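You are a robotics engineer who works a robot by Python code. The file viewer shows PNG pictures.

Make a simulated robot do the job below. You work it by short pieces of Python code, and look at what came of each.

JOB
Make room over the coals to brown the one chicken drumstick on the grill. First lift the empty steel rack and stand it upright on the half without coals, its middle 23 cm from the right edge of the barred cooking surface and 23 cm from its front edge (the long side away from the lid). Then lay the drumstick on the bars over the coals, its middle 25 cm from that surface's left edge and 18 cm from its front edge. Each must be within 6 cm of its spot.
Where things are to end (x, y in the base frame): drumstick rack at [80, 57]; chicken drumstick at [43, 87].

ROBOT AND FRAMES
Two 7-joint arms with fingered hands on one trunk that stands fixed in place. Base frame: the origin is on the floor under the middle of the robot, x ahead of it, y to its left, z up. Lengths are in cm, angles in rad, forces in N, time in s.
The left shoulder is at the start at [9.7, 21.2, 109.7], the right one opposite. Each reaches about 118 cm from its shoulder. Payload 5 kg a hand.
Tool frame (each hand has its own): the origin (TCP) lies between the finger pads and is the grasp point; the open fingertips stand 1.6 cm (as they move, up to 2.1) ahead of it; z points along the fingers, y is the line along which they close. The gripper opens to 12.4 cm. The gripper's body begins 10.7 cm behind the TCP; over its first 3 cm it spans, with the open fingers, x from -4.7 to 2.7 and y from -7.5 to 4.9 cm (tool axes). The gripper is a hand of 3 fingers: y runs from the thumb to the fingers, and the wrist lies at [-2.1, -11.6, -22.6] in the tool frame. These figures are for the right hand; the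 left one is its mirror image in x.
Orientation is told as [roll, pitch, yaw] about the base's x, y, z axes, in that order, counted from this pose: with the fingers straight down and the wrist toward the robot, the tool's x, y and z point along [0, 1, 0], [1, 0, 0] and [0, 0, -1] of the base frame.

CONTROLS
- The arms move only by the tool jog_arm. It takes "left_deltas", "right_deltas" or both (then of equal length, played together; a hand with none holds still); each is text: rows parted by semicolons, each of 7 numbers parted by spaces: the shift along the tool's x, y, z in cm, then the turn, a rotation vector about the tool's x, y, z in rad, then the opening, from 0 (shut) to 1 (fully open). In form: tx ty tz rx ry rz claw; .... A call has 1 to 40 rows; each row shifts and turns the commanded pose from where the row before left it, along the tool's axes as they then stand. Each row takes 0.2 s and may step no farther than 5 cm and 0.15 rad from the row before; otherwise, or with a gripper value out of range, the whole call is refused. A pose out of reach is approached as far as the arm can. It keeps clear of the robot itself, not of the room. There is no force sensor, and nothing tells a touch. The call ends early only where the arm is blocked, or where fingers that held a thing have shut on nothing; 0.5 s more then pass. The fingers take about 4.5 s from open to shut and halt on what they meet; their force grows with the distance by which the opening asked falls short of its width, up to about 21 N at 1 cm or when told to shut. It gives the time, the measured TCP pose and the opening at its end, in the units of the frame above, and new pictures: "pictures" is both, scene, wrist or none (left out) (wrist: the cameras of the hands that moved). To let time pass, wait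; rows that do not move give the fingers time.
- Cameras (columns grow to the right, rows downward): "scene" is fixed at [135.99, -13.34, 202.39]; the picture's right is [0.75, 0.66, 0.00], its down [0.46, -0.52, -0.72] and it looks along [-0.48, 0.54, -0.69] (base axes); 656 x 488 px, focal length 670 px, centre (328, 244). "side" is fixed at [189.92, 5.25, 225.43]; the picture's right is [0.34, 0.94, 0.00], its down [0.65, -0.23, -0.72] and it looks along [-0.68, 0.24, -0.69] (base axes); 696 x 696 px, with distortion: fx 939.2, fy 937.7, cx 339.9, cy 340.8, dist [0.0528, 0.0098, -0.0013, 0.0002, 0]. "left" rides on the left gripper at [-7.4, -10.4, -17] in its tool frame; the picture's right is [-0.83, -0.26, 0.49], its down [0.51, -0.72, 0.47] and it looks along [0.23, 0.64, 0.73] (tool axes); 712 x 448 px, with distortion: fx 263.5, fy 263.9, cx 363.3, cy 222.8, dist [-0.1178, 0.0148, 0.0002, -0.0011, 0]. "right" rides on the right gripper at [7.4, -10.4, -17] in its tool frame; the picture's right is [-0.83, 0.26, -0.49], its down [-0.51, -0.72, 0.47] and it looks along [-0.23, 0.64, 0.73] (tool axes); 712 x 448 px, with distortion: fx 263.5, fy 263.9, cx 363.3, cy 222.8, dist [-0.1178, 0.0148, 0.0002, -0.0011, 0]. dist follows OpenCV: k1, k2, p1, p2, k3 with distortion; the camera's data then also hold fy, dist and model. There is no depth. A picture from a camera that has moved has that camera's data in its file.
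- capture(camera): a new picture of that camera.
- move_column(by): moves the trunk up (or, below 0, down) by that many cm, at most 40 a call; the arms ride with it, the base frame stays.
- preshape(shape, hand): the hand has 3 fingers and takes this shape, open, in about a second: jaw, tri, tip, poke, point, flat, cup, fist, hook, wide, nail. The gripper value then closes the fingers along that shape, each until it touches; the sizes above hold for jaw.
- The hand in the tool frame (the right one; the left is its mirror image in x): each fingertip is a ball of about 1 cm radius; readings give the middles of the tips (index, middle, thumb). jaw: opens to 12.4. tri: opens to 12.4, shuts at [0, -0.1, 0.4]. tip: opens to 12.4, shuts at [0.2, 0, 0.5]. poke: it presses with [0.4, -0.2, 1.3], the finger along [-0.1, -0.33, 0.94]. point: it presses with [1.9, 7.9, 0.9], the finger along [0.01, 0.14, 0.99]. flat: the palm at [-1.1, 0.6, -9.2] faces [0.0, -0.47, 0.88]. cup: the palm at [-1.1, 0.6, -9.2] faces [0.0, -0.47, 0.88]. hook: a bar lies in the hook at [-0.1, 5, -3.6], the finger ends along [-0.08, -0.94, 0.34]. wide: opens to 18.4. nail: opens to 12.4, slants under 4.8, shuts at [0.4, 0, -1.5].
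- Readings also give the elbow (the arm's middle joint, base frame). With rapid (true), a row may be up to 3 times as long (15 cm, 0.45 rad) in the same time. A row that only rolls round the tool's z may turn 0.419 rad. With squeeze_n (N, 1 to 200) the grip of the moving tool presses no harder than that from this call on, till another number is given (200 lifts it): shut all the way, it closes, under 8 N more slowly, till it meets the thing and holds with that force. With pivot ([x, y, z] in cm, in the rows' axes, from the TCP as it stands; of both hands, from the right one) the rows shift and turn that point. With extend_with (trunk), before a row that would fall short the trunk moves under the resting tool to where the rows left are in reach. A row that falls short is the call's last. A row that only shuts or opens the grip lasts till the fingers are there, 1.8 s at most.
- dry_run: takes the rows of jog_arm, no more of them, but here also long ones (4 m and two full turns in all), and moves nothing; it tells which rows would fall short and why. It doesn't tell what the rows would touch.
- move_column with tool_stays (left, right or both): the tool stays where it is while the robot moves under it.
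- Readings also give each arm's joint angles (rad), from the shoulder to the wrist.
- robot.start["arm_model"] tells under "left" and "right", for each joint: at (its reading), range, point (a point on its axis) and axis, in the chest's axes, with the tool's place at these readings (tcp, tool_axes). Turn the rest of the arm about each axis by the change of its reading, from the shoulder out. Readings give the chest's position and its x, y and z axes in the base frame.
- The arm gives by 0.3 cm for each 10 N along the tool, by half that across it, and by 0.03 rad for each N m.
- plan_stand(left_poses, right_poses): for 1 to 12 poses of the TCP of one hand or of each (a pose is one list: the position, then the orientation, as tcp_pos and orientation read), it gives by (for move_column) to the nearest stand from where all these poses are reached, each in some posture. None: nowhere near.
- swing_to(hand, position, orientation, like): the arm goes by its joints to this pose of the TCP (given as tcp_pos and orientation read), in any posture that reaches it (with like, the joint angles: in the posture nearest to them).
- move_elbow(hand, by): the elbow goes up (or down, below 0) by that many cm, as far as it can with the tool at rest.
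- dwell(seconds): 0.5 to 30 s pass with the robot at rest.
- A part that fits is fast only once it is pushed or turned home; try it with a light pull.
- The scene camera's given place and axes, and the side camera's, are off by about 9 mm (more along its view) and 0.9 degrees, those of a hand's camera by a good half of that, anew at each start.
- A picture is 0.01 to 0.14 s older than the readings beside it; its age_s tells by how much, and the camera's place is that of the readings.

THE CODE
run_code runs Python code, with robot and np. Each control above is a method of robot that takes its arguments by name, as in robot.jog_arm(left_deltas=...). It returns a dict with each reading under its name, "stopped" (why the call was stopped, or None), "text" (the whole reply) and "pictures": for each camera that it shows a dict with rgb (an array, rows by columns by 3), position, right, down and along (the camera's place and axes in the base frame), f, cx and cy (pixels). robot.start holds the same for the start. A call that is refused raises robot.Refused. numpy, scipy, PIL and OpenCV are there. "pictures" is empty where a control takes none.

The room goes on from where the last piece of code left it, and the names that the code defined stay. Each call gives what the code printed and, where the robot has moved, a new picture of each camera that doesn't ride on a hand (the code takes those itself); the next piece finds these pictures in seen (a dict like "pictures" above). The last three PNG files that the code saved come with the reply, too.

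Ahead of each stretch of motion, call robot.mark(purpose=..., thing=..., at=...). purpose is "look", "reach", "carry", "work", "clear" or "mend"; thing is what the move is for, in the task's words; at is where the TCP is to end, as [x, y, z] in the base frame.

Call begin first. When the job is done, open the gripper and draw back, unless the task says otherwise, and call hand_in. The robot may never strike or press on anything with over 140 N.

Request:
begin()

```text
The code runs in /workdir/runs/start0.
t: 0.0
left_tcp_pos: [53.61, 67.62, 117.04]
left_orientation: [0.0, 0.001, -0.001]
left_grip_width: 12.38
left_shape: jaw
left_fingertips: [[-0.92, 7.13, 0.38], [1.61, 7.07, 0.47], [-0.03, -7.16, 0.18]]
left_joint angles: [0.607, 1.457, 0.845, 1.721, 1.508, -1.763, 0.065]
left_elbow: [12.15, 69.18, 106.76]
right_tcp_pos: [85.61, 5.79, 120.09]
right_orientation: [0.0, 0.0, 0.001]
right_grip_width: 12.38
right_shape: jaw
right_fingertips: [[0.85, 7.08, 0.35], [-1.64, 7.16, 0.46], [0.01, -7.23, 0.2]]
right_joint angles: [2.553, 0.3, -1.393, 1.342, -1.857, 1.597, -2.128]
right_elbow: [53.26, -31.94, 126.58]
trunk travel left (down, up): [-28.6, 27.8]
chest position: [8.03, 0.04, 110.77]
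chest axes: [[0.8126, 0.0, -0.5829], [0.0, 1.0, 0.0], [0.5829, 0.0, 0.8126]]
at 0 s; pictures: scene, side
```

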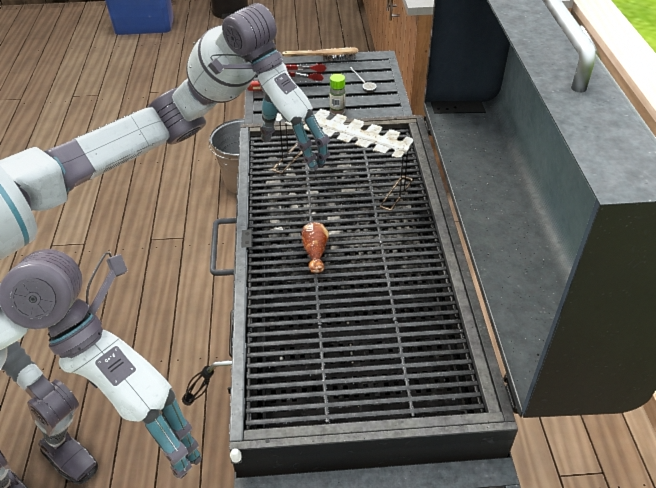

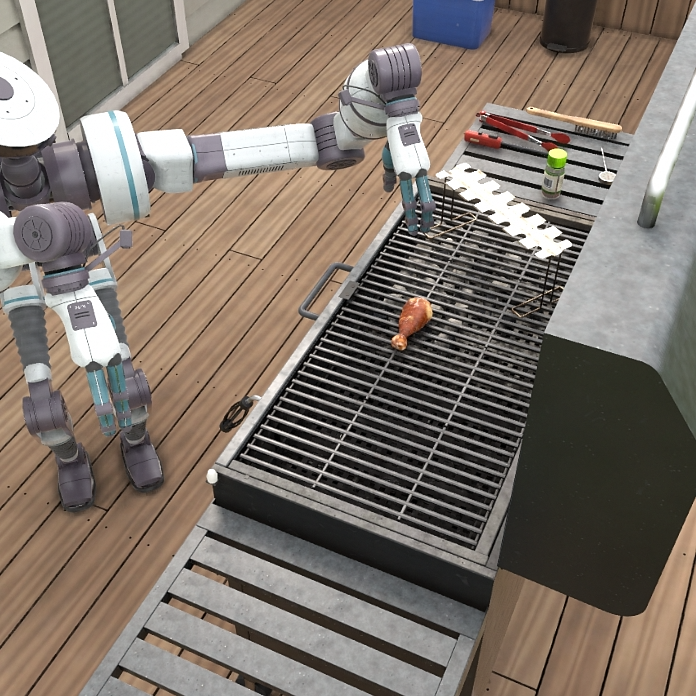

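```python
from PIL import Image
import cv2, json
print(robot.start.keys())
P={}
for c in ['scene','side','left','right']:
    r=robot.capture(camera=c)
    P[c]=r['pictures'][c]
    print(c,{k:v for k,v in P[c].items() if k!='rgb'})
    Image.fromarray(P[c]['rgb']).save(f'{c}0.png')
print(robot.start['arm_model'])
```

```text
dict_keys(['stopped', 'text', 't', 'left_tcp_pos', 'left_orientation', 'left_grip_width', 'left_shape', 'left_fingertips', 'left_joint angles', 'left_elbow', 'right_tcp_pos', 'right_orientation', 'right_grip_width', 'right_shape', 'right_fingertips', 'right_joint angles', 'right_elbow', 'trunk travel left (down, up)', 'chest position', 'chest axes', 'pictures', 'arm_model'])
scene {'position': array([135.99, -13.34, 202.39]), 'right': array([0.7496, 0.6619, 0.    ]), 'down': array([ 0.4582, -0.5188, -0.7218]), 'along': array([-0.4778,  0.541 , -0.6921]), 'f': 670.4, 'cx': 328.0, 'cy': 244.0, 'age_s': 0.106}
side {'position': array([189.92,   5.25, 225.43]), 'right': array([0.3381, 0.9411, 0.    ]), 'down': array([ 0.6497, -0.2334, -0.7234]), 'along': array([-0.6808,  0.2446, -0.6904]), 'f': 939.2, 'cx': 339.9, 'cy': 340.8, 'fy': 937.7, 'dist': array([ 0.0528,  0.0098, -0.0013,  0.0002,  0.    ]), 'model': 'radial', 'age_s': 0.084}
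left {'position': array([ 42.95,  60.16, 134.13]), 'right': array([-0.2625, -0.8297, -0.4927]), 'down': array([-0.7218,  0.5077, -0.4704]), 'along': array([ 0.6404,  0.2321, -0.7321]), 'f': 263.5, 'cx': 363.3, 'cy': 222.8, 'fy': 263.9, 'dist': array([-0.1178,  0.0148,  0.0002, -0.0011,  0.    ]), 'model': 'radial', 'age_s': 0.033}
right {'position': array([ 75.22,  13.12, 137.17]), 'right': array([ 0.2611, -0.831 ,  0.4912]), 'down': array([-0.7224, -0.5058, -0.4715]), 'along': array([ 0.6403, -0.2317, -0.7324]), 'f': 263.5, 'cx': 363.3, 'cy': 222.8, 'fy': 263.9, 'dist': array([-0.1178,  0.0148,  0.0002, -0.0011,  0.    ]), 'model': 'radial', 'age_s': 0.043}
{'left': {'at': [0.60703, 1.457, 0.84456, 1.72055, 1.50762, -1.76208, 0.06528], 'range': [[-1.15192, 2.96706], [-0.40143, 2.56563], [-2.56563, 2.56563], [0.03491, 2.51327], [-2.86234, 2.86234], [-2.00713, 2.00713], [-3.00197, 3.00197]], 'point': [[2.0, 12.8, 0.0], [2.0, 21.17, 0.0], [2.93, 35.43, -1.34], [5.54, 69.01, -0.91], [7.39, 71.67, 13.3], [10.71, 69.75, 43.08], [15.96, 69.75, 41.44]], 'axis': [[0.0, -1.0, 0.0], [0.8213, 0.0, 0.5705], [-0.0648, -0.9935, 0.0933], [0.9905, -0.0754, -0.1153], [-0.1106, 0.0642, -0.9918], [-0.0195, -0.9979, -0.0624], [-0.9545, 0.0, 0.2981]], 'slides': [False, False, False, False, False, False, False], 'tcp': [33.27, 67.61, 31.51], 'tool_axes': [[0.0, 1.0, 0.0001], [0.8125, -0.0001, 0.5829], [0.5829, 0.0001, -0.8125]]}, 'right': {'at': [2.55394, 0.30055, -1.39225, 1.34268, -1.85633, 1.5961, -2.12738], 'range': [[-1.15192, 2.96706], [-0.40143, 2.56563], [-2.56563, 2.56563], [0.03491, 2.51327], [-2.86234, 2.86234], [-2.00713, 2.00713], [-3.00197, 3.00197]], 'point': [[2.0, -12.79, 0.0], [2.0, -21.17, 0.0], [9.6, -25.42, 11.41], [27.38, -31.96, 39.25], [31.11, -21.76, 48.99], [35.11, 3.72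, 64.36], [40.36, 3.72, 62.72]], 'axis': [[0.0, -1.0, 0.0], [0.8322, 0.0, -0.5545], [0.5296, -0.296, 0.7949], [-0.8481, -0.1696, 0.5019], [0.1331, 0.8488, 0.5118], [-0.2531, 0.5283, -0.8104], [0.9546, 0.0001, -0.298]], 'slides': [False, False, False, False, False, False, False], 'tcp': [57.66, 5.86, 52.78], 'tool_axes': [[-0.0001, 1.0, 0.0], [0.8125, 0.0, 0.583], [0.583, 0.0001, -0.8125]]}}
at 0 s; pictures: side0.png, left0.png, right0.png
```

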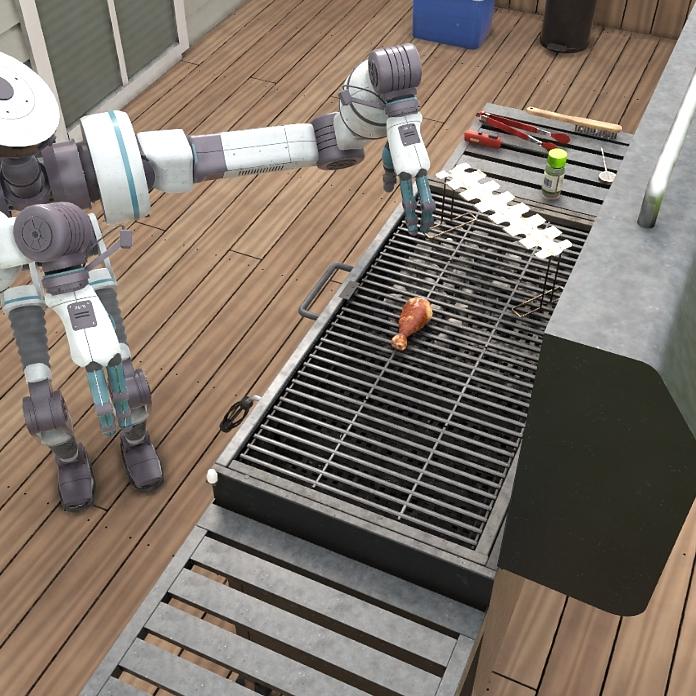

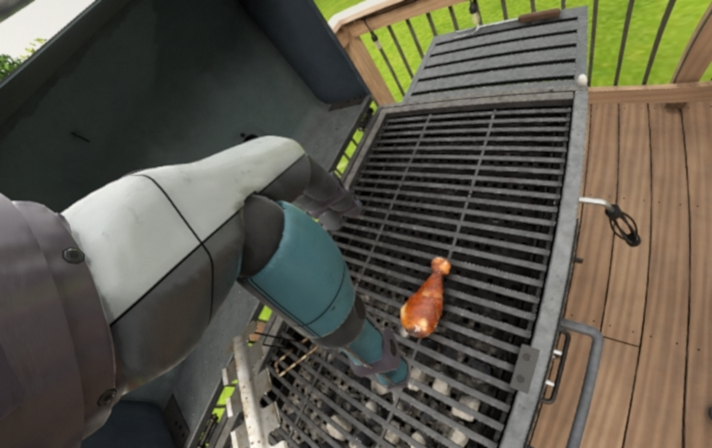

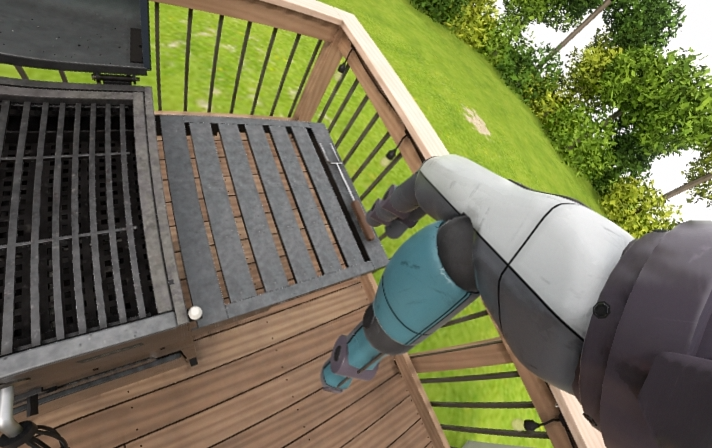

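```python
def crop(p,x0,y0,x1,y1,s,name,grid=True,step=20):
    im=p['rgb'][y0:y1,x0:x1]
    im=cv2.resize(im,None,fx=s,fy=s,interpolation=cv2.INTER_CUBIC).copy()
    if grid:
        for x in range((x0//step+1)*step,x1,step):
            X=int((x-x0+0.5)*s); cv2.line(im,(X,0),(X,8),(255,255,0),1); cv2.putText(im,str(x),(X-12,20),0,0.4,(255,255,0),1)
        for y in range((y0//step+1)*step,y1,step):
            Y=int((y-y0+0.5)*s); cv2.line(im,(0,Y),(8,Y),(255,255,0),1); cv2.putText(im,str(y),(10,Y+4),0,0.4,(255,255,0),1)
    Image.fromarray(im).save(name)
crop(P['side'],410,140,590,330,6,'a.png')
crop(P['scene'],255,95,435,225,6,'b.png')
crop(P['left'],190,240,470,448,4,'c.png')
```

```text
at 0 s; pictures: a.png, b.png, c.png
```

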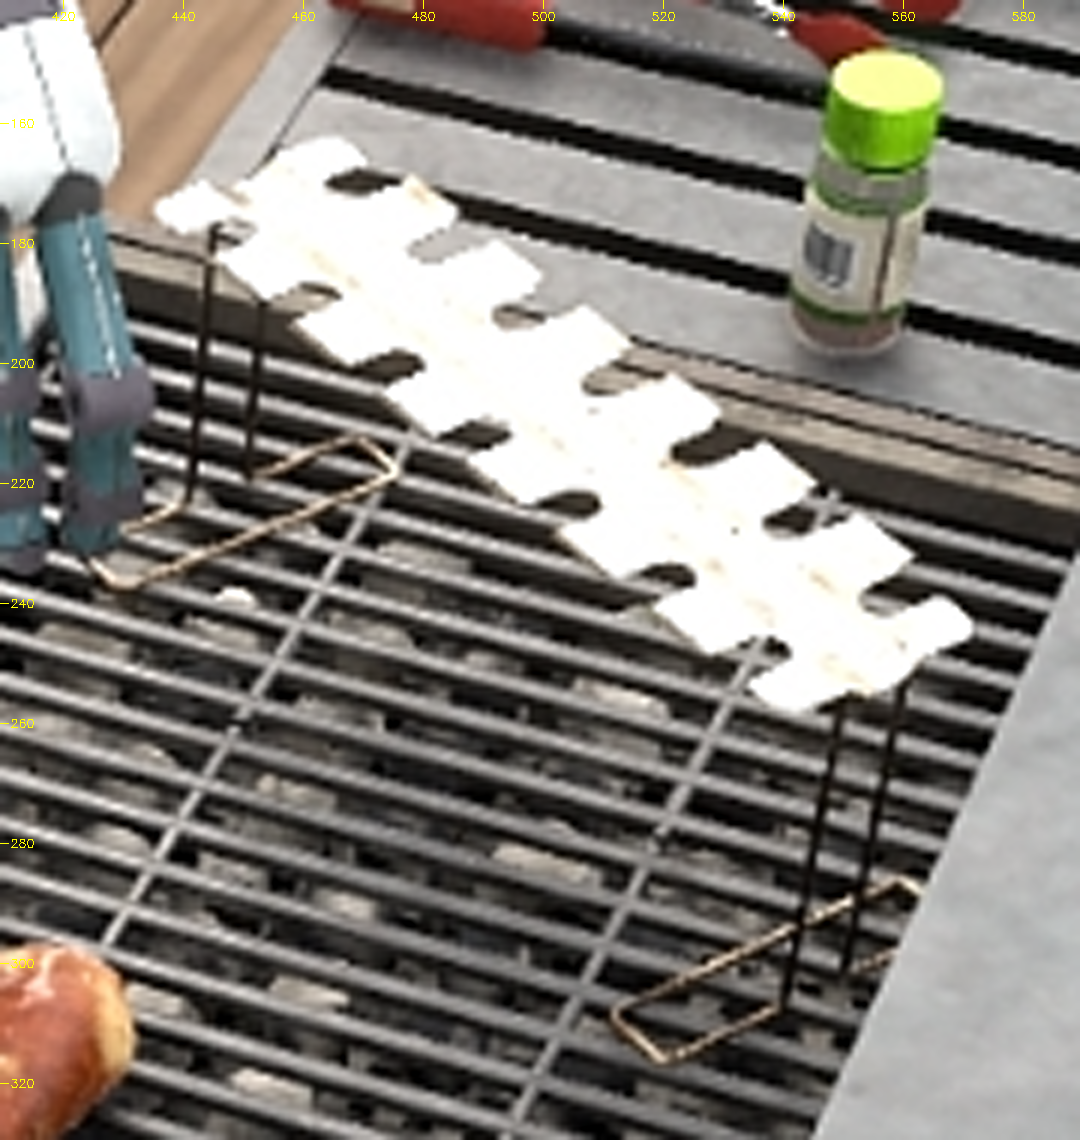

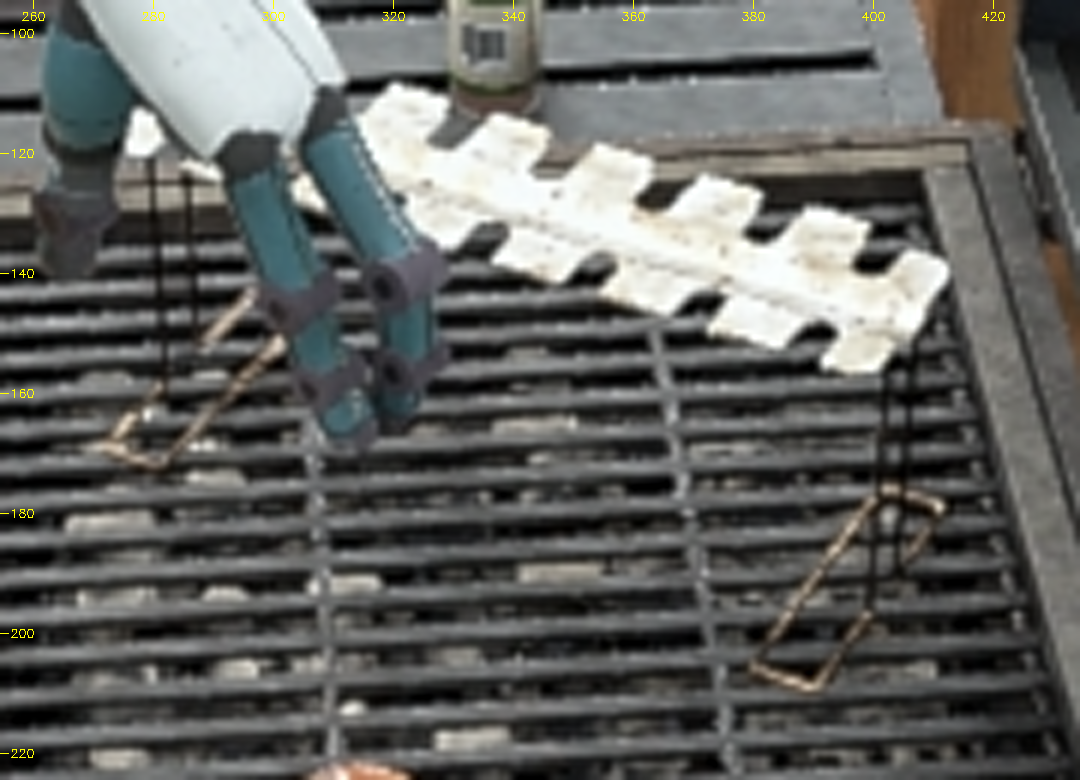

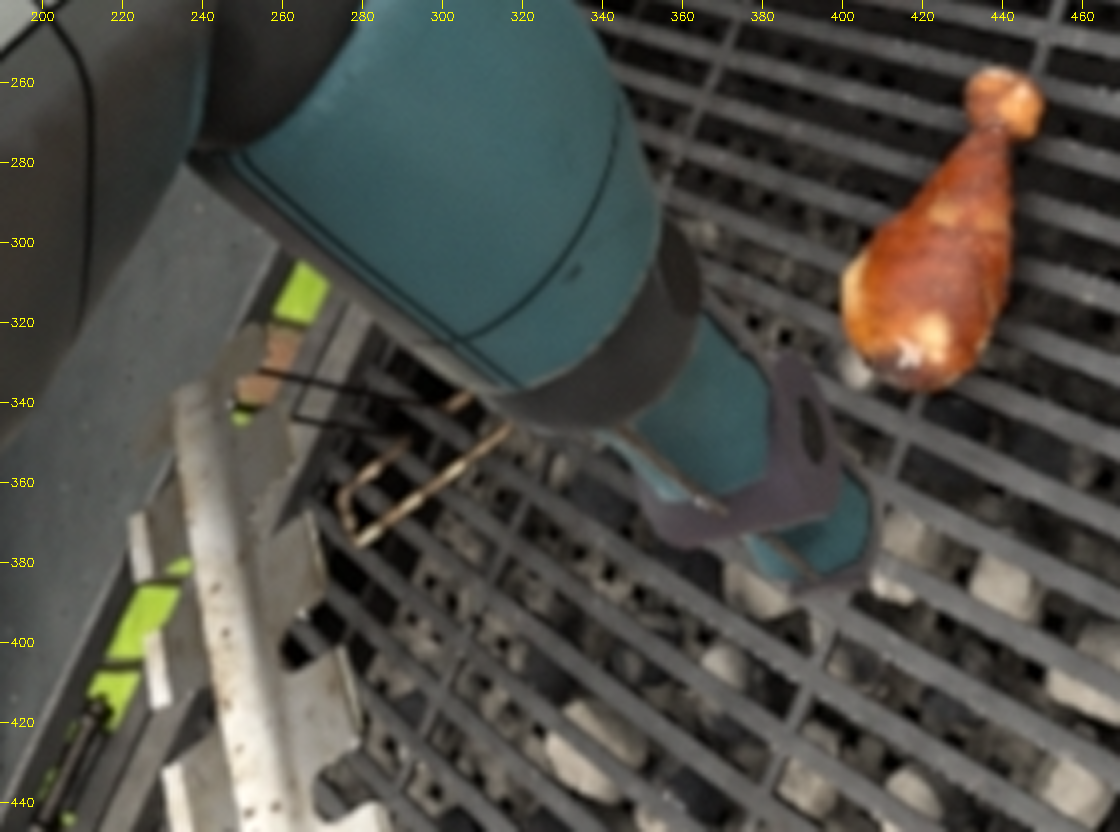

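```python
def ray(p,u,v):
    fx=p['f']; fy=p.get('fy',fx)
    if 'dist' in p:
        K=np.array([[fx,0,p['cx']],[0,fy,p['cy']],[0,0,1.]])
        xy=cv2.undistortPointsIter(np.array([[[u,v]]],float),K,np.array(p['dist'],float),None,None,(3,100,1e-9))[0,0]
    else: xy=[(u-p['cx'])/fx,(v-p['cy'])/fy]
    d=xy[0]*np.array(p['right'])+xy[1]*np.array(p['down'])+np.array(p['along'])
    return np.array(p['position'],float),d/np.linalg.norm(d)
def proj(p,X):
    X=np.atleast_2d(np.array(X,float))-p['position']
    c=np.stack([X@p['right'],X@p['down'],X@p['along']],1)
    fx=p['f']; fy=p.get('fy',fx)
    K=np.array([[fx,0,p['cx']],[0,fy,p['cy']],[0,0,1.]])
    return cv2.projectPoints(c,np.zeros(3),np.zeros(3),K,np.array(p.get('dist',np.zeros(5)),float))[0][:,0]
def tri(obs):
    A=np.zeros((3,3));b=np.zeros(3);R=[]
    for p,u,v in obs:
        o,d=ray(p,u,v);M=np.eye(3)-np.outer(d,d);A+=M;b+=M@o;R.append((o,M))
    X=np.linalg.solve(A,b)
    return X.round(2),[round(float(np.linalg.norm(M@(X-o))),2) for o,M in R]
def onz(p,u,v,z):
    o,d=ray(p,u,v);return (o+d*(z-o[2])/d[2]).round(2)
S,C,L,Rr=P['side'],P['scene'],P['left'],P['right']
fs=lambda x,y:(S,410+x/6-.5,140+y/6-.5)
fc=lambda x,y:(C,255+x/6-.5,95+y/6-.5)
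fl=lambda x,y:(L,190+x/4-.5,240+y/4-.5)
pts={'footR_inner_near':[fs(614,1016),fc(755,668)],
'footR_outer_near':[fs(663,1061),fc(818,687)],
'footR_inner_far':[fs(902,882),fc(880,487),fl(360,543)],
'footR_outer_far':[fc(942,505),fl(343,497)],
'legR near base':[fs(785,1005),fc(870,615)],
'legR far base':[fs(846,972),fc(897,575),fl(408,443)],
'footL_inner_near':[fs(117,586),fc(158,464)],
'legL near base':[fs(188,503),fc(165,400)],
'legL far base':[fs(248,480),fc(198,350)],
'plate R far corner':[fs(972,630),fc(948,265)],
'plate R near corner':[fs(795,714),fc(875,373)],
'plate L near corner':[fs(155,208),fc(125,150)],
}
for k,o in pts.items(): print(k,*tri(o))
crop(S,200,170,600,570,3,'a.png')
crop(C,215,105,535,455,3,'b.png')
crop(L,330,80,620,448,3,'c.png')
```

```text
footR_inner_near [62.25 89.85 93.65] [0.64, 0.64]
footR_outer_near [65.27 90.14 94.07] [0.7, 0.7]
footR_inner_far [ 57.77 103.58  91.56] [0.33, 1.68, 1.84]
footR_outer_far [ 60.39 104.05  91.8 ] [1.7, 1.7]
legR near base [63.71 95.79 93.59] [0.64, 0.64]
legR far base [61.65 99.33 91.58] [0.15, 1.53, 1.63]
footL_inner_near [34.83 82.7  94.57] [0.48, 0.48]
legL near base [30.21 87.72 93.46] [0.05, 0.05]
legL far base [29.59 90.6  93.88] [0.43, 0.43]
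plate R far corner [ 62.24 101.27 107.74] [0.65, 0.65]
plate R near corner [ 64.54  93.28 107.95] [0.6, 0.6]
plate L near corner [ 32.58  84.03 109.42] [0.12, 0.12]
at 0 s; pictures: a.png, b.png, c.png
```

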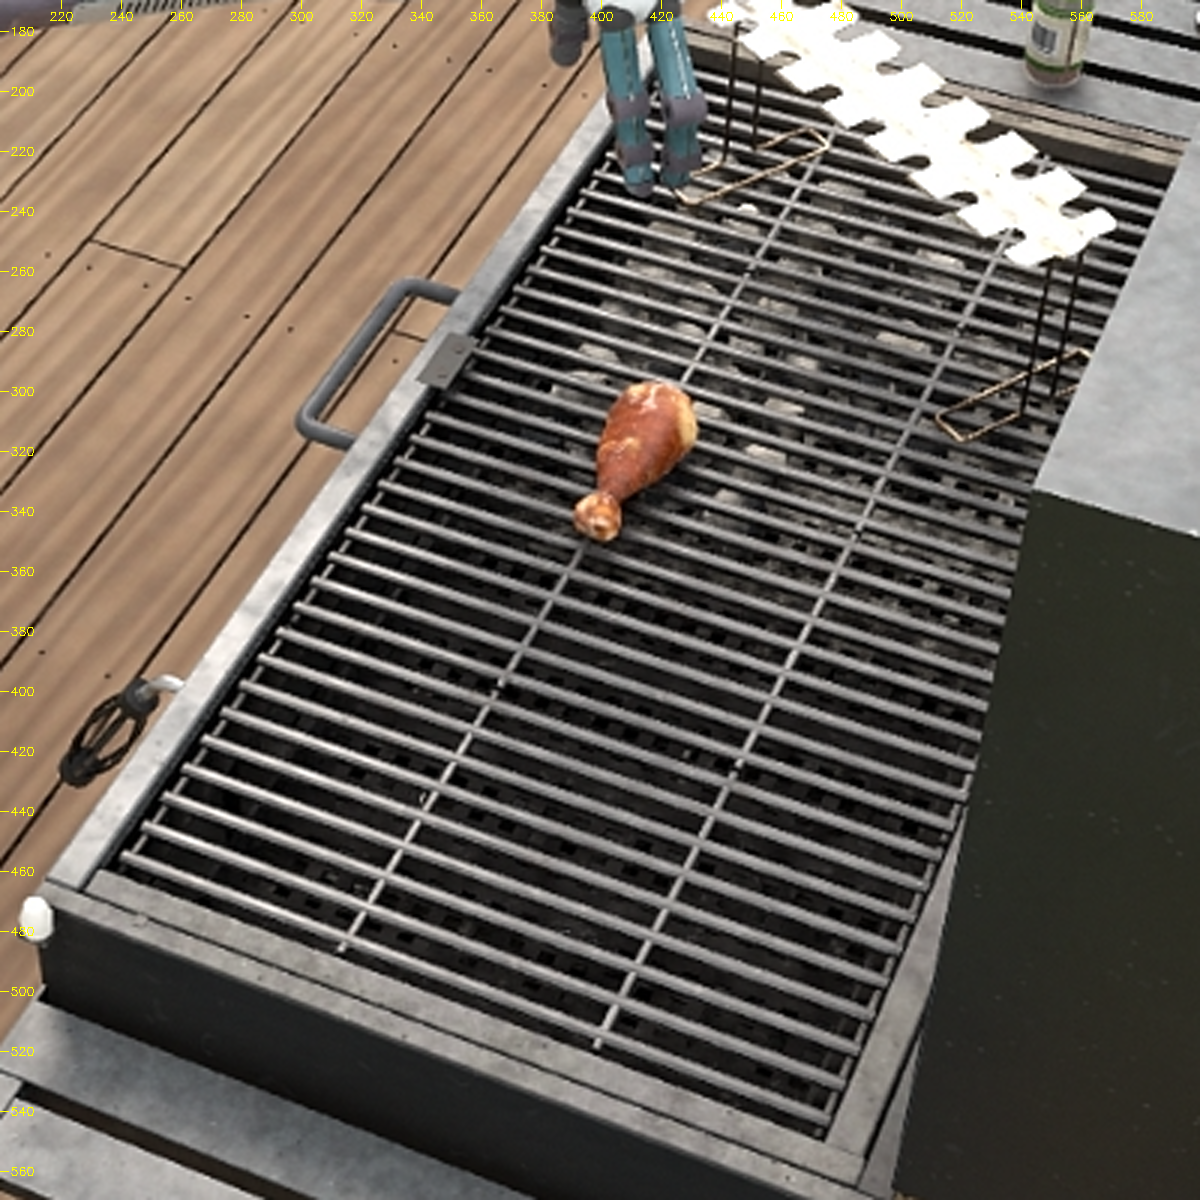

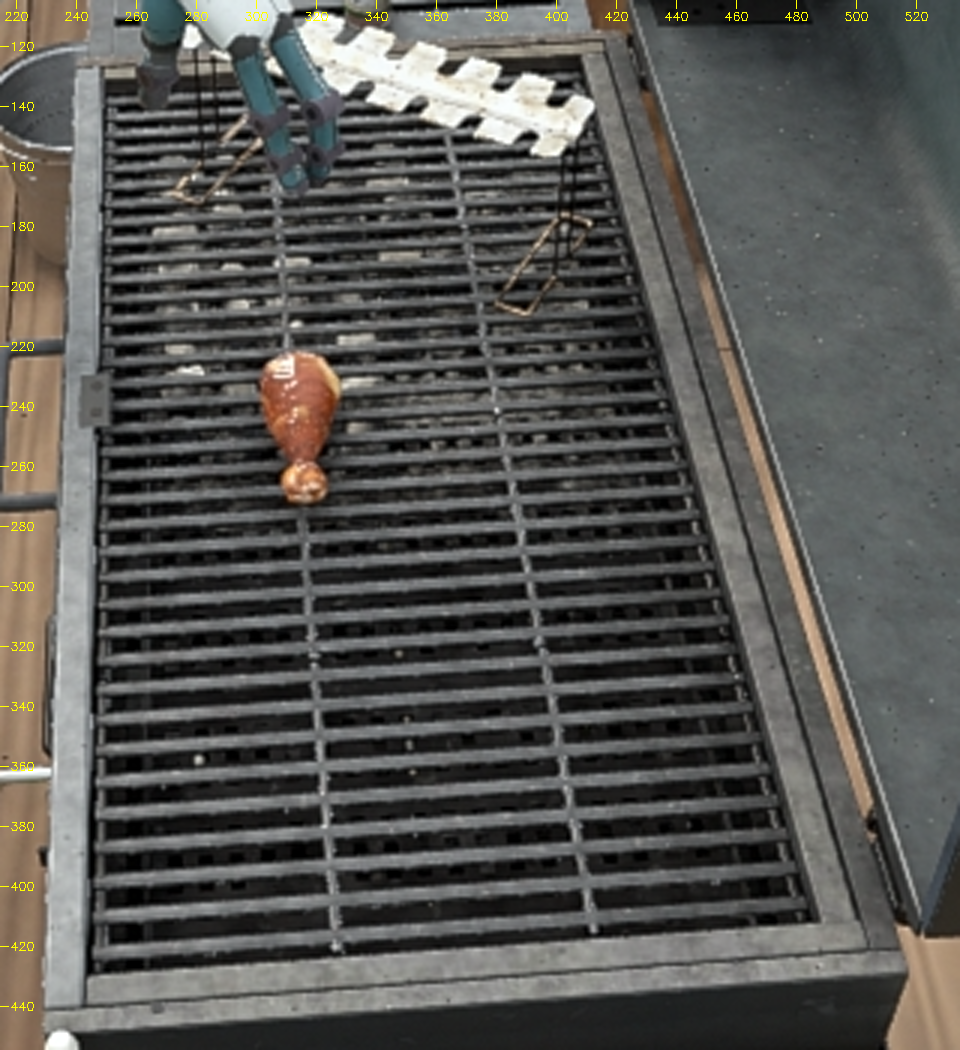

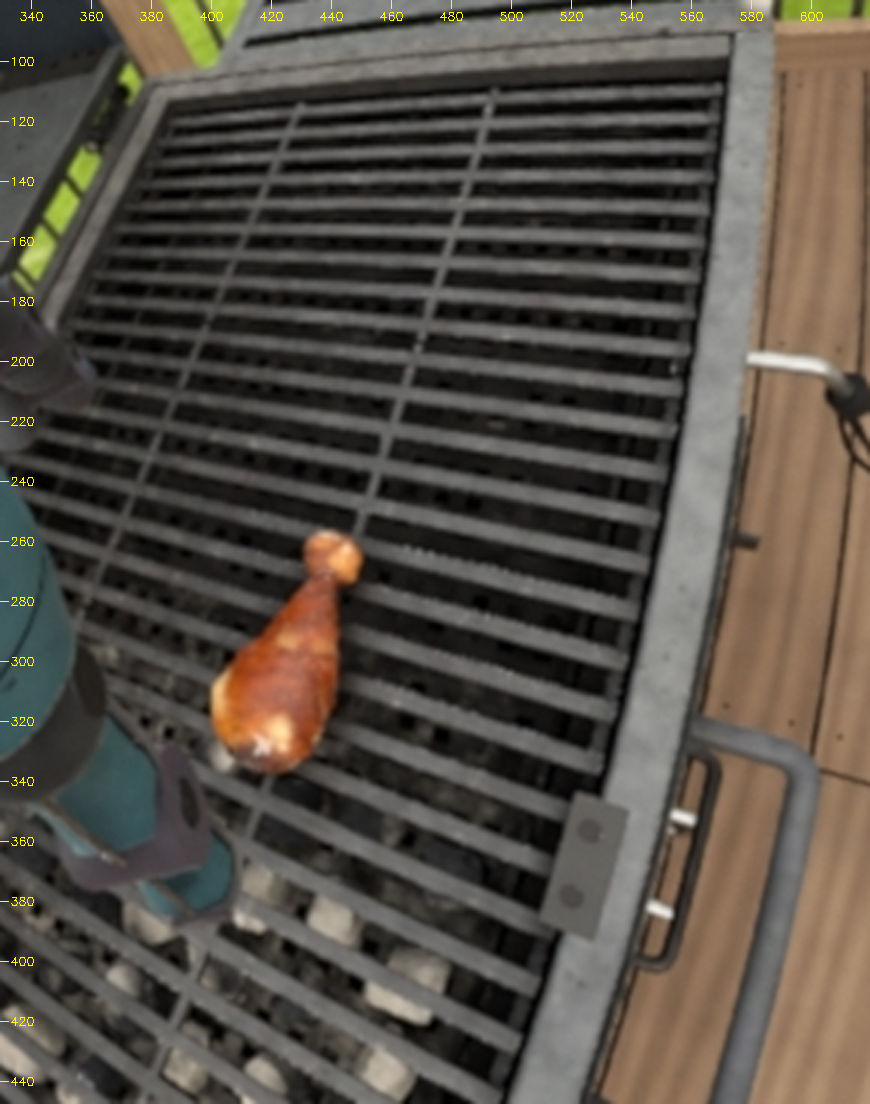

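```python
from scipy.spatial.transform import Rotation as Rot
R0=np.array([[0,1,0],[1,0,0],[0,0,-1.]]).T
def Rof(o): return Rot.from_euler('xyz',o).as_matrix()@R0
def oof(R): return Rot.from_matrix(R@R0.T).as_euler('xyz')
st=robot.start
tips={h:np.array(st[h+'_tcp_pos'])+np.array(st[h+'_fingertips'])@Rof(st[h+'_orientation']).T for h in['left','right']}
print(tips)
def tile(items,name,s=8,w=40,cols=4):
    ims=[]
    for p,cx,cy,mk in items:
        x0=int(cx-w//2);y0=int(cy-w//2)
        pad=np.pad(p['rgb'],((w,w),(w,w),(0,0)))
        im=cv2.resize(pad[y0+w:y0+2*w,x0+w:x0+2*w],None,fx=s,fy=s,interpolation=cv2.INTER_CUBIC).copy()
        for u,v in mk: cv2.circle(im,(int((u-x0+.5)*s),int((v-y0+.5)*s)),3,(255,0,0),-1)
        cv2.putText(im,f'{x0},{y0}',(2,14),0,0.5,(255,255,0),1)
        cv2.rectangle(im,(0,0),(w*s-1,w*s-1),(255,255,255),1)
        ims.append(im)
    while len(ims)%cols: ims.append(np.zeros_like(ims[0]))
    Image.fromarray(np.vstack([np.hstack(ims[i:i+cols]) for i in range(0,len(ims),cols)])).save(name)
it=[]
for p in (S,C):
    for h in tips:
        m=proj(p,tips[h]);print(h,m.round(1).tolist())
        it.append((p,*((m[0]+m[2])/2),m))
tile(it,'a.png',s=6,w=90,cols=2)
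it=[]
for p,h in ((L,'left'),(Rr,'right')):
    m=proj(p,tips[h]);print(h,m.round(1).tolist())
    it+= [(p,*m[0],m),(p,*m[2],m)]
tile(it,'b.png',s=6,w=80,cols=2)
crop(Rr,0,60,260,448,3,'c.png')
```

```text
{'left': array([[ 60.73869287,  66.69287084, 116.65287019],
       [ 60.68113293,  69.22292967, 116.56293024],
       [ 46.44979716,  67.59716019, 116.86716009]]), 'right': array([[ 92.68914646,   6.64707957, 119.74      ],
       [ 92.77163642,   4.15716082, 119.63      ],
       [ 78.37999362,   5.79277   , 119.89      ]])}
left [[414.6, 237.5], [426.8, 235.0], [390.8, 194.6]]
right [[126.8, 428.1], [110.1, 433.3], [104.6, 364.4]]
left [[311.4, 175.7], [319.4, 170.3], [265.7, 146.1]]
right [[182.7, 466.6], [168.3, 480.7], [112.6, 407.9]]
left [[348.1, 209.4], [328.1, 223.5], [384.9, 366.3]]
right [[377.6, 211.1], [397.6, 224.1], [338.9, 371.0]]
at 0 s; pictures: a.png, b.png, c.png
```

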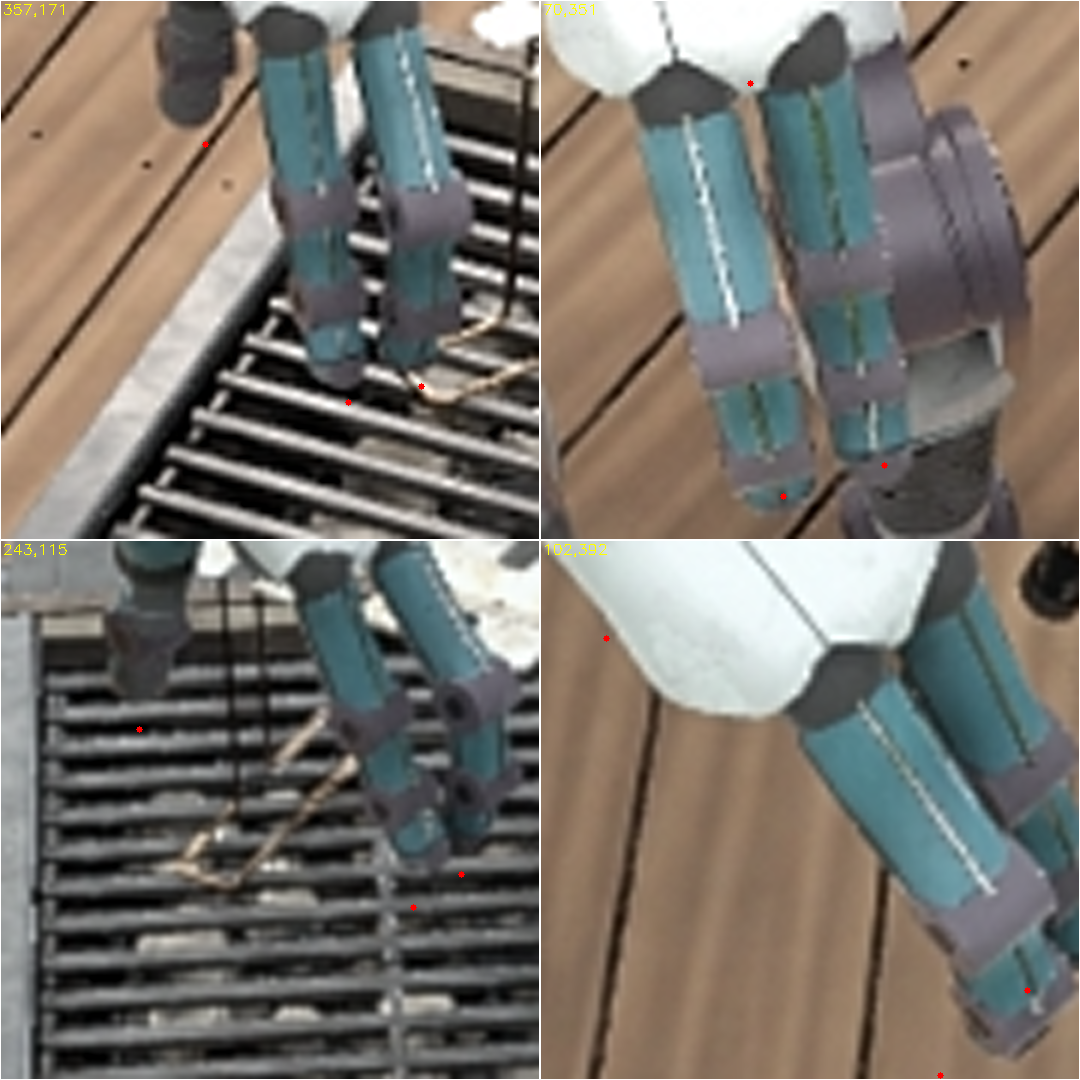

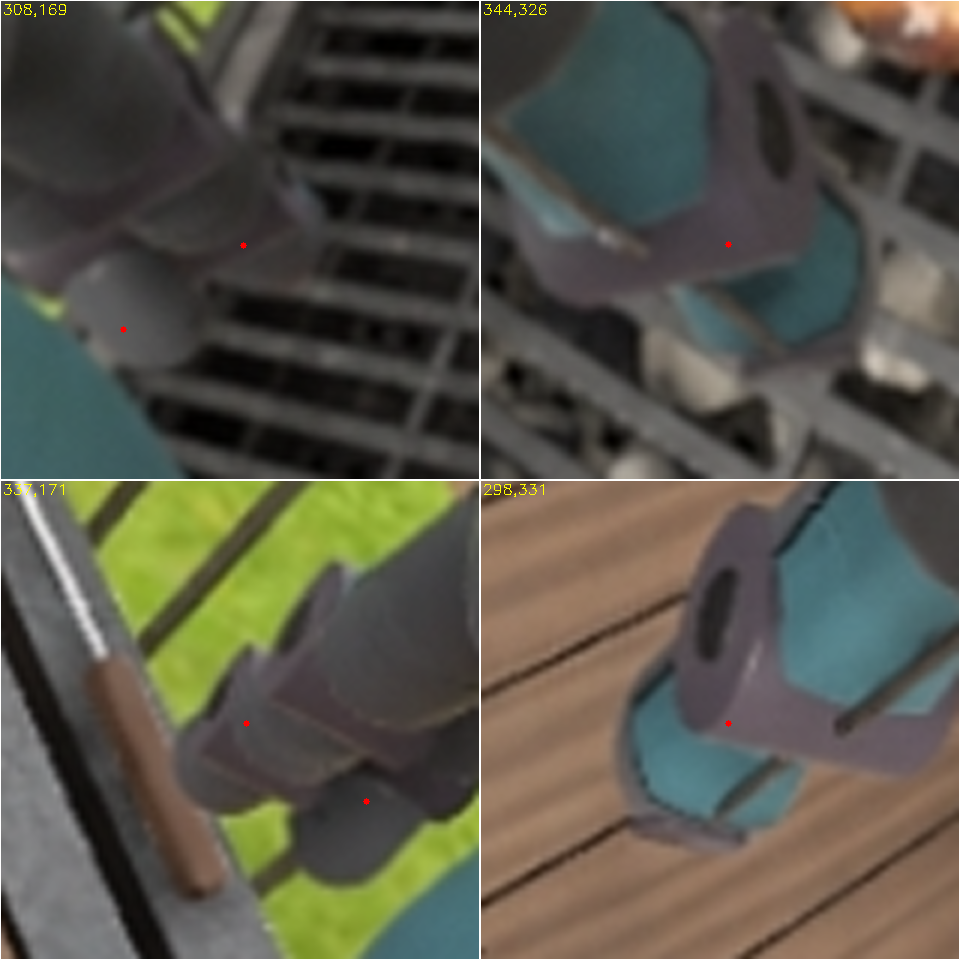

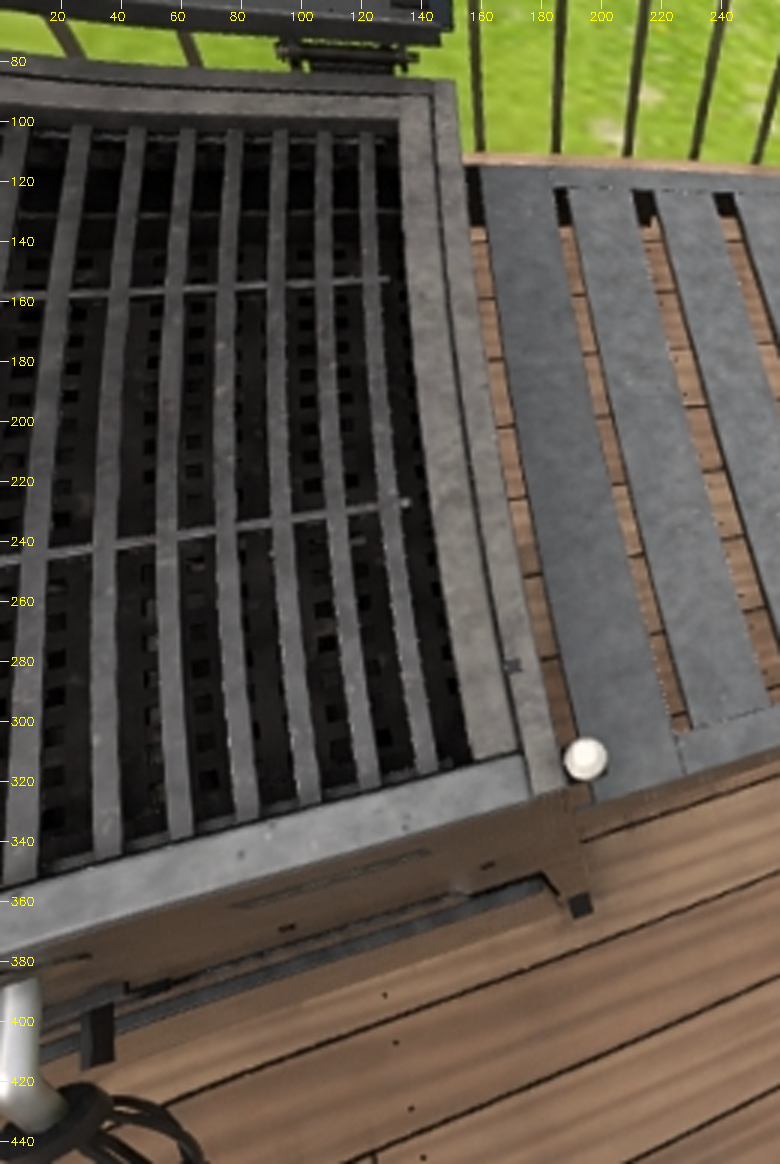

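```python
from scipy.optimize import least_squares
s3=lambda x,y:('S',200+x/3-.5,170+y/3-.5)
c3=lambda x,y:('C',215+x/3-.5,105+y/3-.5)
l3=lambda x,y:('L',330+x/3-.5,80+y/3-.5)
r3=lambda x,y:('R',x/3-.5,60+y/3-.5)
s6=lambda x,y:('S',410+x/6-.5,140+y/6-.5)
c6=lambda x,y:('C',255+x/6-.5,95+y/6-.5)
l4=lambda x,y:('L',190+x/4-.5,240+y/4-.5)
OBS={
'xb1':[s3(342,949),c3(337,951),l3(494,89),r3(410,502)],
'xb2':[s3(597,1047),c3(594,933),l3(301,103),r3(389,279)],
'knob':[s3(36,918),c3(62,1048),('L',582.3,79),r3(586,758)],
'rimFR':[s3(100,870),c3(89,977),l3(730,55),r3(472,761)],
'rimBR':[s3(826,1140),c3(820,922),l3(165,98),r3(398,120)],
'rimFRo':[s3(83,891),c3(85,1005),l3(733,33),r3(522,754)],
'latch1':[s3(415,380),c3(79,427),l3(594,940)],
'latch2':[s3(445,390),c3(108,426),l3(540,920)],
'latch3':[s3(478,341),c3(110,374),l3(577,791)],
'latch4':[s3(449,333),c3(81,376),l3(628,809)],
'dknob':[s3(597,517),c3(304,483),l3(333,558)],
'fRin':[s6(614,1016),c6(755,668)],
'fRon':[s6(663,1061),c6(818,687)],
'fRif':[s6(902,882),c6(880,487),l4(360,543)],
'fRof':[c6(942,505),l4(343,497)],
'lRn':[s6(785,1005),c6(870,615)],
'lRf':[s6(846,972),c6(897,575),l4(408,443)],
'fLin':[s6(117,586),c6(158,464)],
'lLf':[s6(248,480),c6(198,350)],
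'pRf':[s6(972,630),c6(948,265)],
'pRn':[s6(795,714),c6(875,373)],
}
KN=[(tips['left'][2],'S',388.2,186.8),(tips['left'][0],'S',412.3,230.8),(tips['left'][1],'S',424.3,228),
(tips['right'][0],'S',125.3,426.3),(tips['right'][1],'S',108.7,431.3),
(tips['left'][2],'C',265.8,137),(tips['left'][0],'C',311.7,165.3),(tips['left'][1],'C',319.7,160.3),(tips['right'][1],'C',180.7,470.7),
(tips['left'][1],'L',330,220),(tips['right'][1],'R',396,227.5)]
CAM={'S':S,'C':C,'L':L,'R':Rr}
def adj(p,d):
    q=dict(p);R=Rot.from_rotvec(d[3:]).as_matrix()
    q['position']=np.array(p['position'])+d[:3]
    for k in('right','down','along'): q[k]=R@np.array(p[k])
    return q
names=list(OBS)
X0=np.array([tri([(CAM[c],u,v) for c,u,v in OBS[n]])[0] for n in names])
def res(x):
    cams={c:adj(CAM[c],x[6*i:6*i+6]) for i,c in enumerate('SCLR')}
    X=x[24:].reshape(-1,3);r=[]
    for n,Xn in zip(names,X):
        for c,u,v in OBS[n]: r+=list((proj(cams[c],Xn)[0]-[u,v])/0.7)
    for Xk,c,u,v in KN: r+=list((proj(cams[c],Xk)[0]-[u,v])/(1.5 if c in 'SC' else 3))
    for i,c in enumerate('SCLR'):
        k=1 if c in 'SC' else .55
        r+=list(x[6*i:6*i+3]/(0.7*k))+list(x[6*i+3:6*i+6]/(0.011*k))
    D=dict(zip(names,X))
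    g=[D[n][2] for n in['fRin','fRon','fRif','fRof','fLin']]
    r+=list((np.array(g)-np.mean(g))/0.15)
    r+=[(D['xb1'][2]-D['xb2'][2])/.1,(D['xb1'][2]+0.5-np.mean(g))/.4,(D['rimFR'][2]-D['rimBR'][2])/.2]
    return np.array(r)
sol=least_squares(res,np.r_[np.zeros(24),X0.ravel()],loss='soft_l1')
print(sol.cost,len(sol.fun));print(sol.x[:24].reshape(4,6).round(3))
CA={c:adj(CAM[c],sol.x[6*i:6*i+6]) for i,c in enumerate('SCLR')}
D=dict(zip(names,sol.x[24:].reshape(-1,3)))
for n in names: print(n,D[n].round(2),[round(float(np.linalg.norm(proj(CA[c],D[n])[0]-[u,v])),1) for c,u,v in OBS[n]])
print([ (proj(CA[c],Xk)[0]-[u,v]).round(1).tolist() for Xk,c,u,v in KN])
```

```text
91.0463672358174 176
[[-0.686  0.169 -0.071 -0.009 -0.006 -0.009]
 [-0.274 -0.639  0.471 -0.022 -0.    -0.014]
 [ 0.372  0.473 -0.096  0.006  0.012  0.002]
 [-0.112  0.087  0.515  0.004 -0.001  0.001]]
xb1 [90.62 35.82 88.59] [1.0, 0.4, 0.5, 0.3]
xb2 [102.31  47.47  88.58] [0.3, 0.6, 0.1, 0.1]
knob [82.85 19.22 90.21] [0.6, 0.4, 0.5, 0.3]
rimFR [80.32 23.89 89.65] [0.6, 0.3, 0.4, 0.7]
rimBR [113.17  56.76  89.63] [0.1, 0.3, 0.9, 0.4]
rimFRo [81.67 22.28 89.81] [0.5, 0.3, 0.2, 1.1]
latch1 [40.39 61.11 84.78] [9.1, 1.9, 3.5]
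latch2 [42.08 62.81 84.7 ] [8.8, 1.9, 5.1]
latch3 [46.61 59.63 94.55] [8.3, 1.8, 4.8]
latch4 [45.05 57.99 94.61] [8.4, 1.7, 2.8]
dknob [63.   64.03 90.27] [0.2, 0.1, 0.2]
fRin [60.92 91.3  88.94] [0.1, 0.2]
fRon [63.71 91.86 88.97] [0.3, 0.4]
fRif [ 57.98 104.48  88.91] [0.8, 0.7, 0.6]
fRof [ 60.65 105.21  88.94] [0.1, 0.1]
lRn [62.47 97.38 88.78] [0.1, 0.2]
lRf [ 61.88 100.14  88.96] [0.3, 0.3, 0.0]
fLin [31.76 84.97 88.96] [0.2, 0.2]
lLf [26.85 92.88 88.49] [0.1, 0.1]
pRf [ 61.36 102.84 103.58] [0.1, 0.2]
pRn [ 63.51  94.76 103.82] [0.0, 0.0]
[[-0.2, 0.6], [0.0, -0.4], [0.2, -0.3], [0.3, -0.9], [0.2, -0.5], [0.7, -0.1], [1.2, 0.4], [1.0, -0.2], [-1.3, 0.1], [1.8, 0.1], [0.4, -0.9]]
at 0 s; pictures: none, as the robot has not moved
```

```python
OBS['latch1'][2]=l3(628,809);OBS['latch2'][2]=l3(577,791);OBS['latch3'][2]=l3(540,920);OBS['latch4'][2]=l3(594,940)
sol=least_squares(res,sol.x,loss='soft_l1')
print(sol.cost,len(sol.fun));print(sol.x[:24].reshape(4,6).round(3))
DC={c:sol.x[6*i:6*i+6] for i,c in enumerate('SCLR')}
CA={c:adj(CAM[c],DC[c]) for c in 'SCLR'}
D=dict(zip(names,sol.x[24:].reshape(-1,3)))
for n in names: print(n,D[n].round(2),[round(float(np.linalg.norm(proj(CA[c],D[n])[0]-[u,v])),1) for c,u,v in OBS[n]])
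def ortho(p,z,x0,x1,y0,y1,s=20,step=5,mk=[]):
    xs=np.arange(x0,x1,1/s);ys=np.arange(y1,y0,-1/s)
    G=np.stack(np.meshgrid(xs,ys),-1);G=np.concatenate([G,np.full(G.shape[:2]+(1,),z)],-1)
    uv=proj(p,G.reshape(-1,3)).reshape(G.shape[:2]+(2,)).astype(np.float32)
    im=cv2.remap(p['rgb'],uv[...,0],uv[...,1],cv2.INTER_CUBIC).copy()
    for x in range(int(np.ceil(x0/step)*step),int(x1),step):
        cv2.putText(im,str(x),(int((x-x0)*s)-8,12),0,0.4,(255,255,0),1)
        for y in range(int(np.ceil(y0/step)*step),int(y1),step):
            cv2.drawMarker(im,(int((x-x0)*s),int((y1-y)*s)),(0,200,255),0,6,1)
    for y in range(int(np.ceil(y0/step)*step),int(y1),step): cv2.putText(im,str(y),(0,int((y1-y)*s)+4),0,0.4,(255,255,0),1)
    for m in mk: cv2.circle(im,(int((m[0]-x0)*s),int((y1-m[1])*s)),4,(255,0,0),-1)
    return im
Image.fromarray(np.vstack([ortho(CA[c],103.7,22,70,82,108,s=18) for c in 'SCL'])).save('a.png')
Image.fromarray(ortho(CA['C'],88.8,5,120,15,135,s=8,step=10,mk=[(80,57),(43,87)])).save('b.png')
Image.fromarray(np.hstack([ortho(CA[c],91,47,69,58,80,s=20) for c in 'SCL'])).save('c.png')
```

```text
16.176287385404063 176
[[-0.455  0.312 -0.212 -0.01  -0.004 -0.009]
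 [-0.165 -0.53   0.663 -0.023  0.    -0.014]
 [ 0.242  0.273 -0.181  0.009  0.008  0.002]
 [-0.143  0.069  0.567  0.004 -0.001 -0.   ]]
xb1 [90.63 35.78 88.64] [1.0, 0.4, 0.4, 0.3]
xb2 [102.35  47.4   88.64] [0.3, 0.5, 0.0, 0.1]
knob [82.84 19.19 90.22] [0.6, 0.4, 0.5, 0.3]
rimFR [80.31 23.86 89.68] [0.6, 0.3, 0.4, 0.7]
rimBR [113.23  56.68  89.69] [0.1, 0.2, 1.1, 0.4]
rimFRo [81.66 22.25 89.82] [0.5, 0.3, 0.2, 1.1]
latch1 [45.11 57.26 90.17] [0.2, 0.2, 0.2]
latch2 [46.75 58.87 90.07] [0.2, 0.2, 0.0]
latch3 [42.5  63.12 90.05] [0.1, 0.3, 0.1]
latch4 [40.91 61.41 90.09] [0.1, 0.3, 0.2]
dknob [63.02 63.97 90.32] [0.1, 0.0, 0.1]
fRin [60.98 91.23 88.99] [0.1, 0.1]
fRon [63.77 91.78 89.02] [0.3, 0.4]
fRif [ 58.04 104.42  88.96] [0.7, 0.7, 0.5]
fRof [ 60.71 105.17  89.  ] [0.0, 0.0]
lRn [62.55 97.28 88.85] [0.1, 0.2]
lRf [ 61.94 100.07  89.02] [0.2, 0.3, 0.1]
fLin [31.78 84.92 89.01] [0.2, 0.2]
lLf [26.92 92.8  88.59] [0.1, 0.2]
pRf [ 61.44 102.77 103.62] [0.2, 0.2]
pRn [ 63.59  94.7  103.87] [0.1, 0.1]
at 0 s; pictures: a.png, b.png, c.png
```

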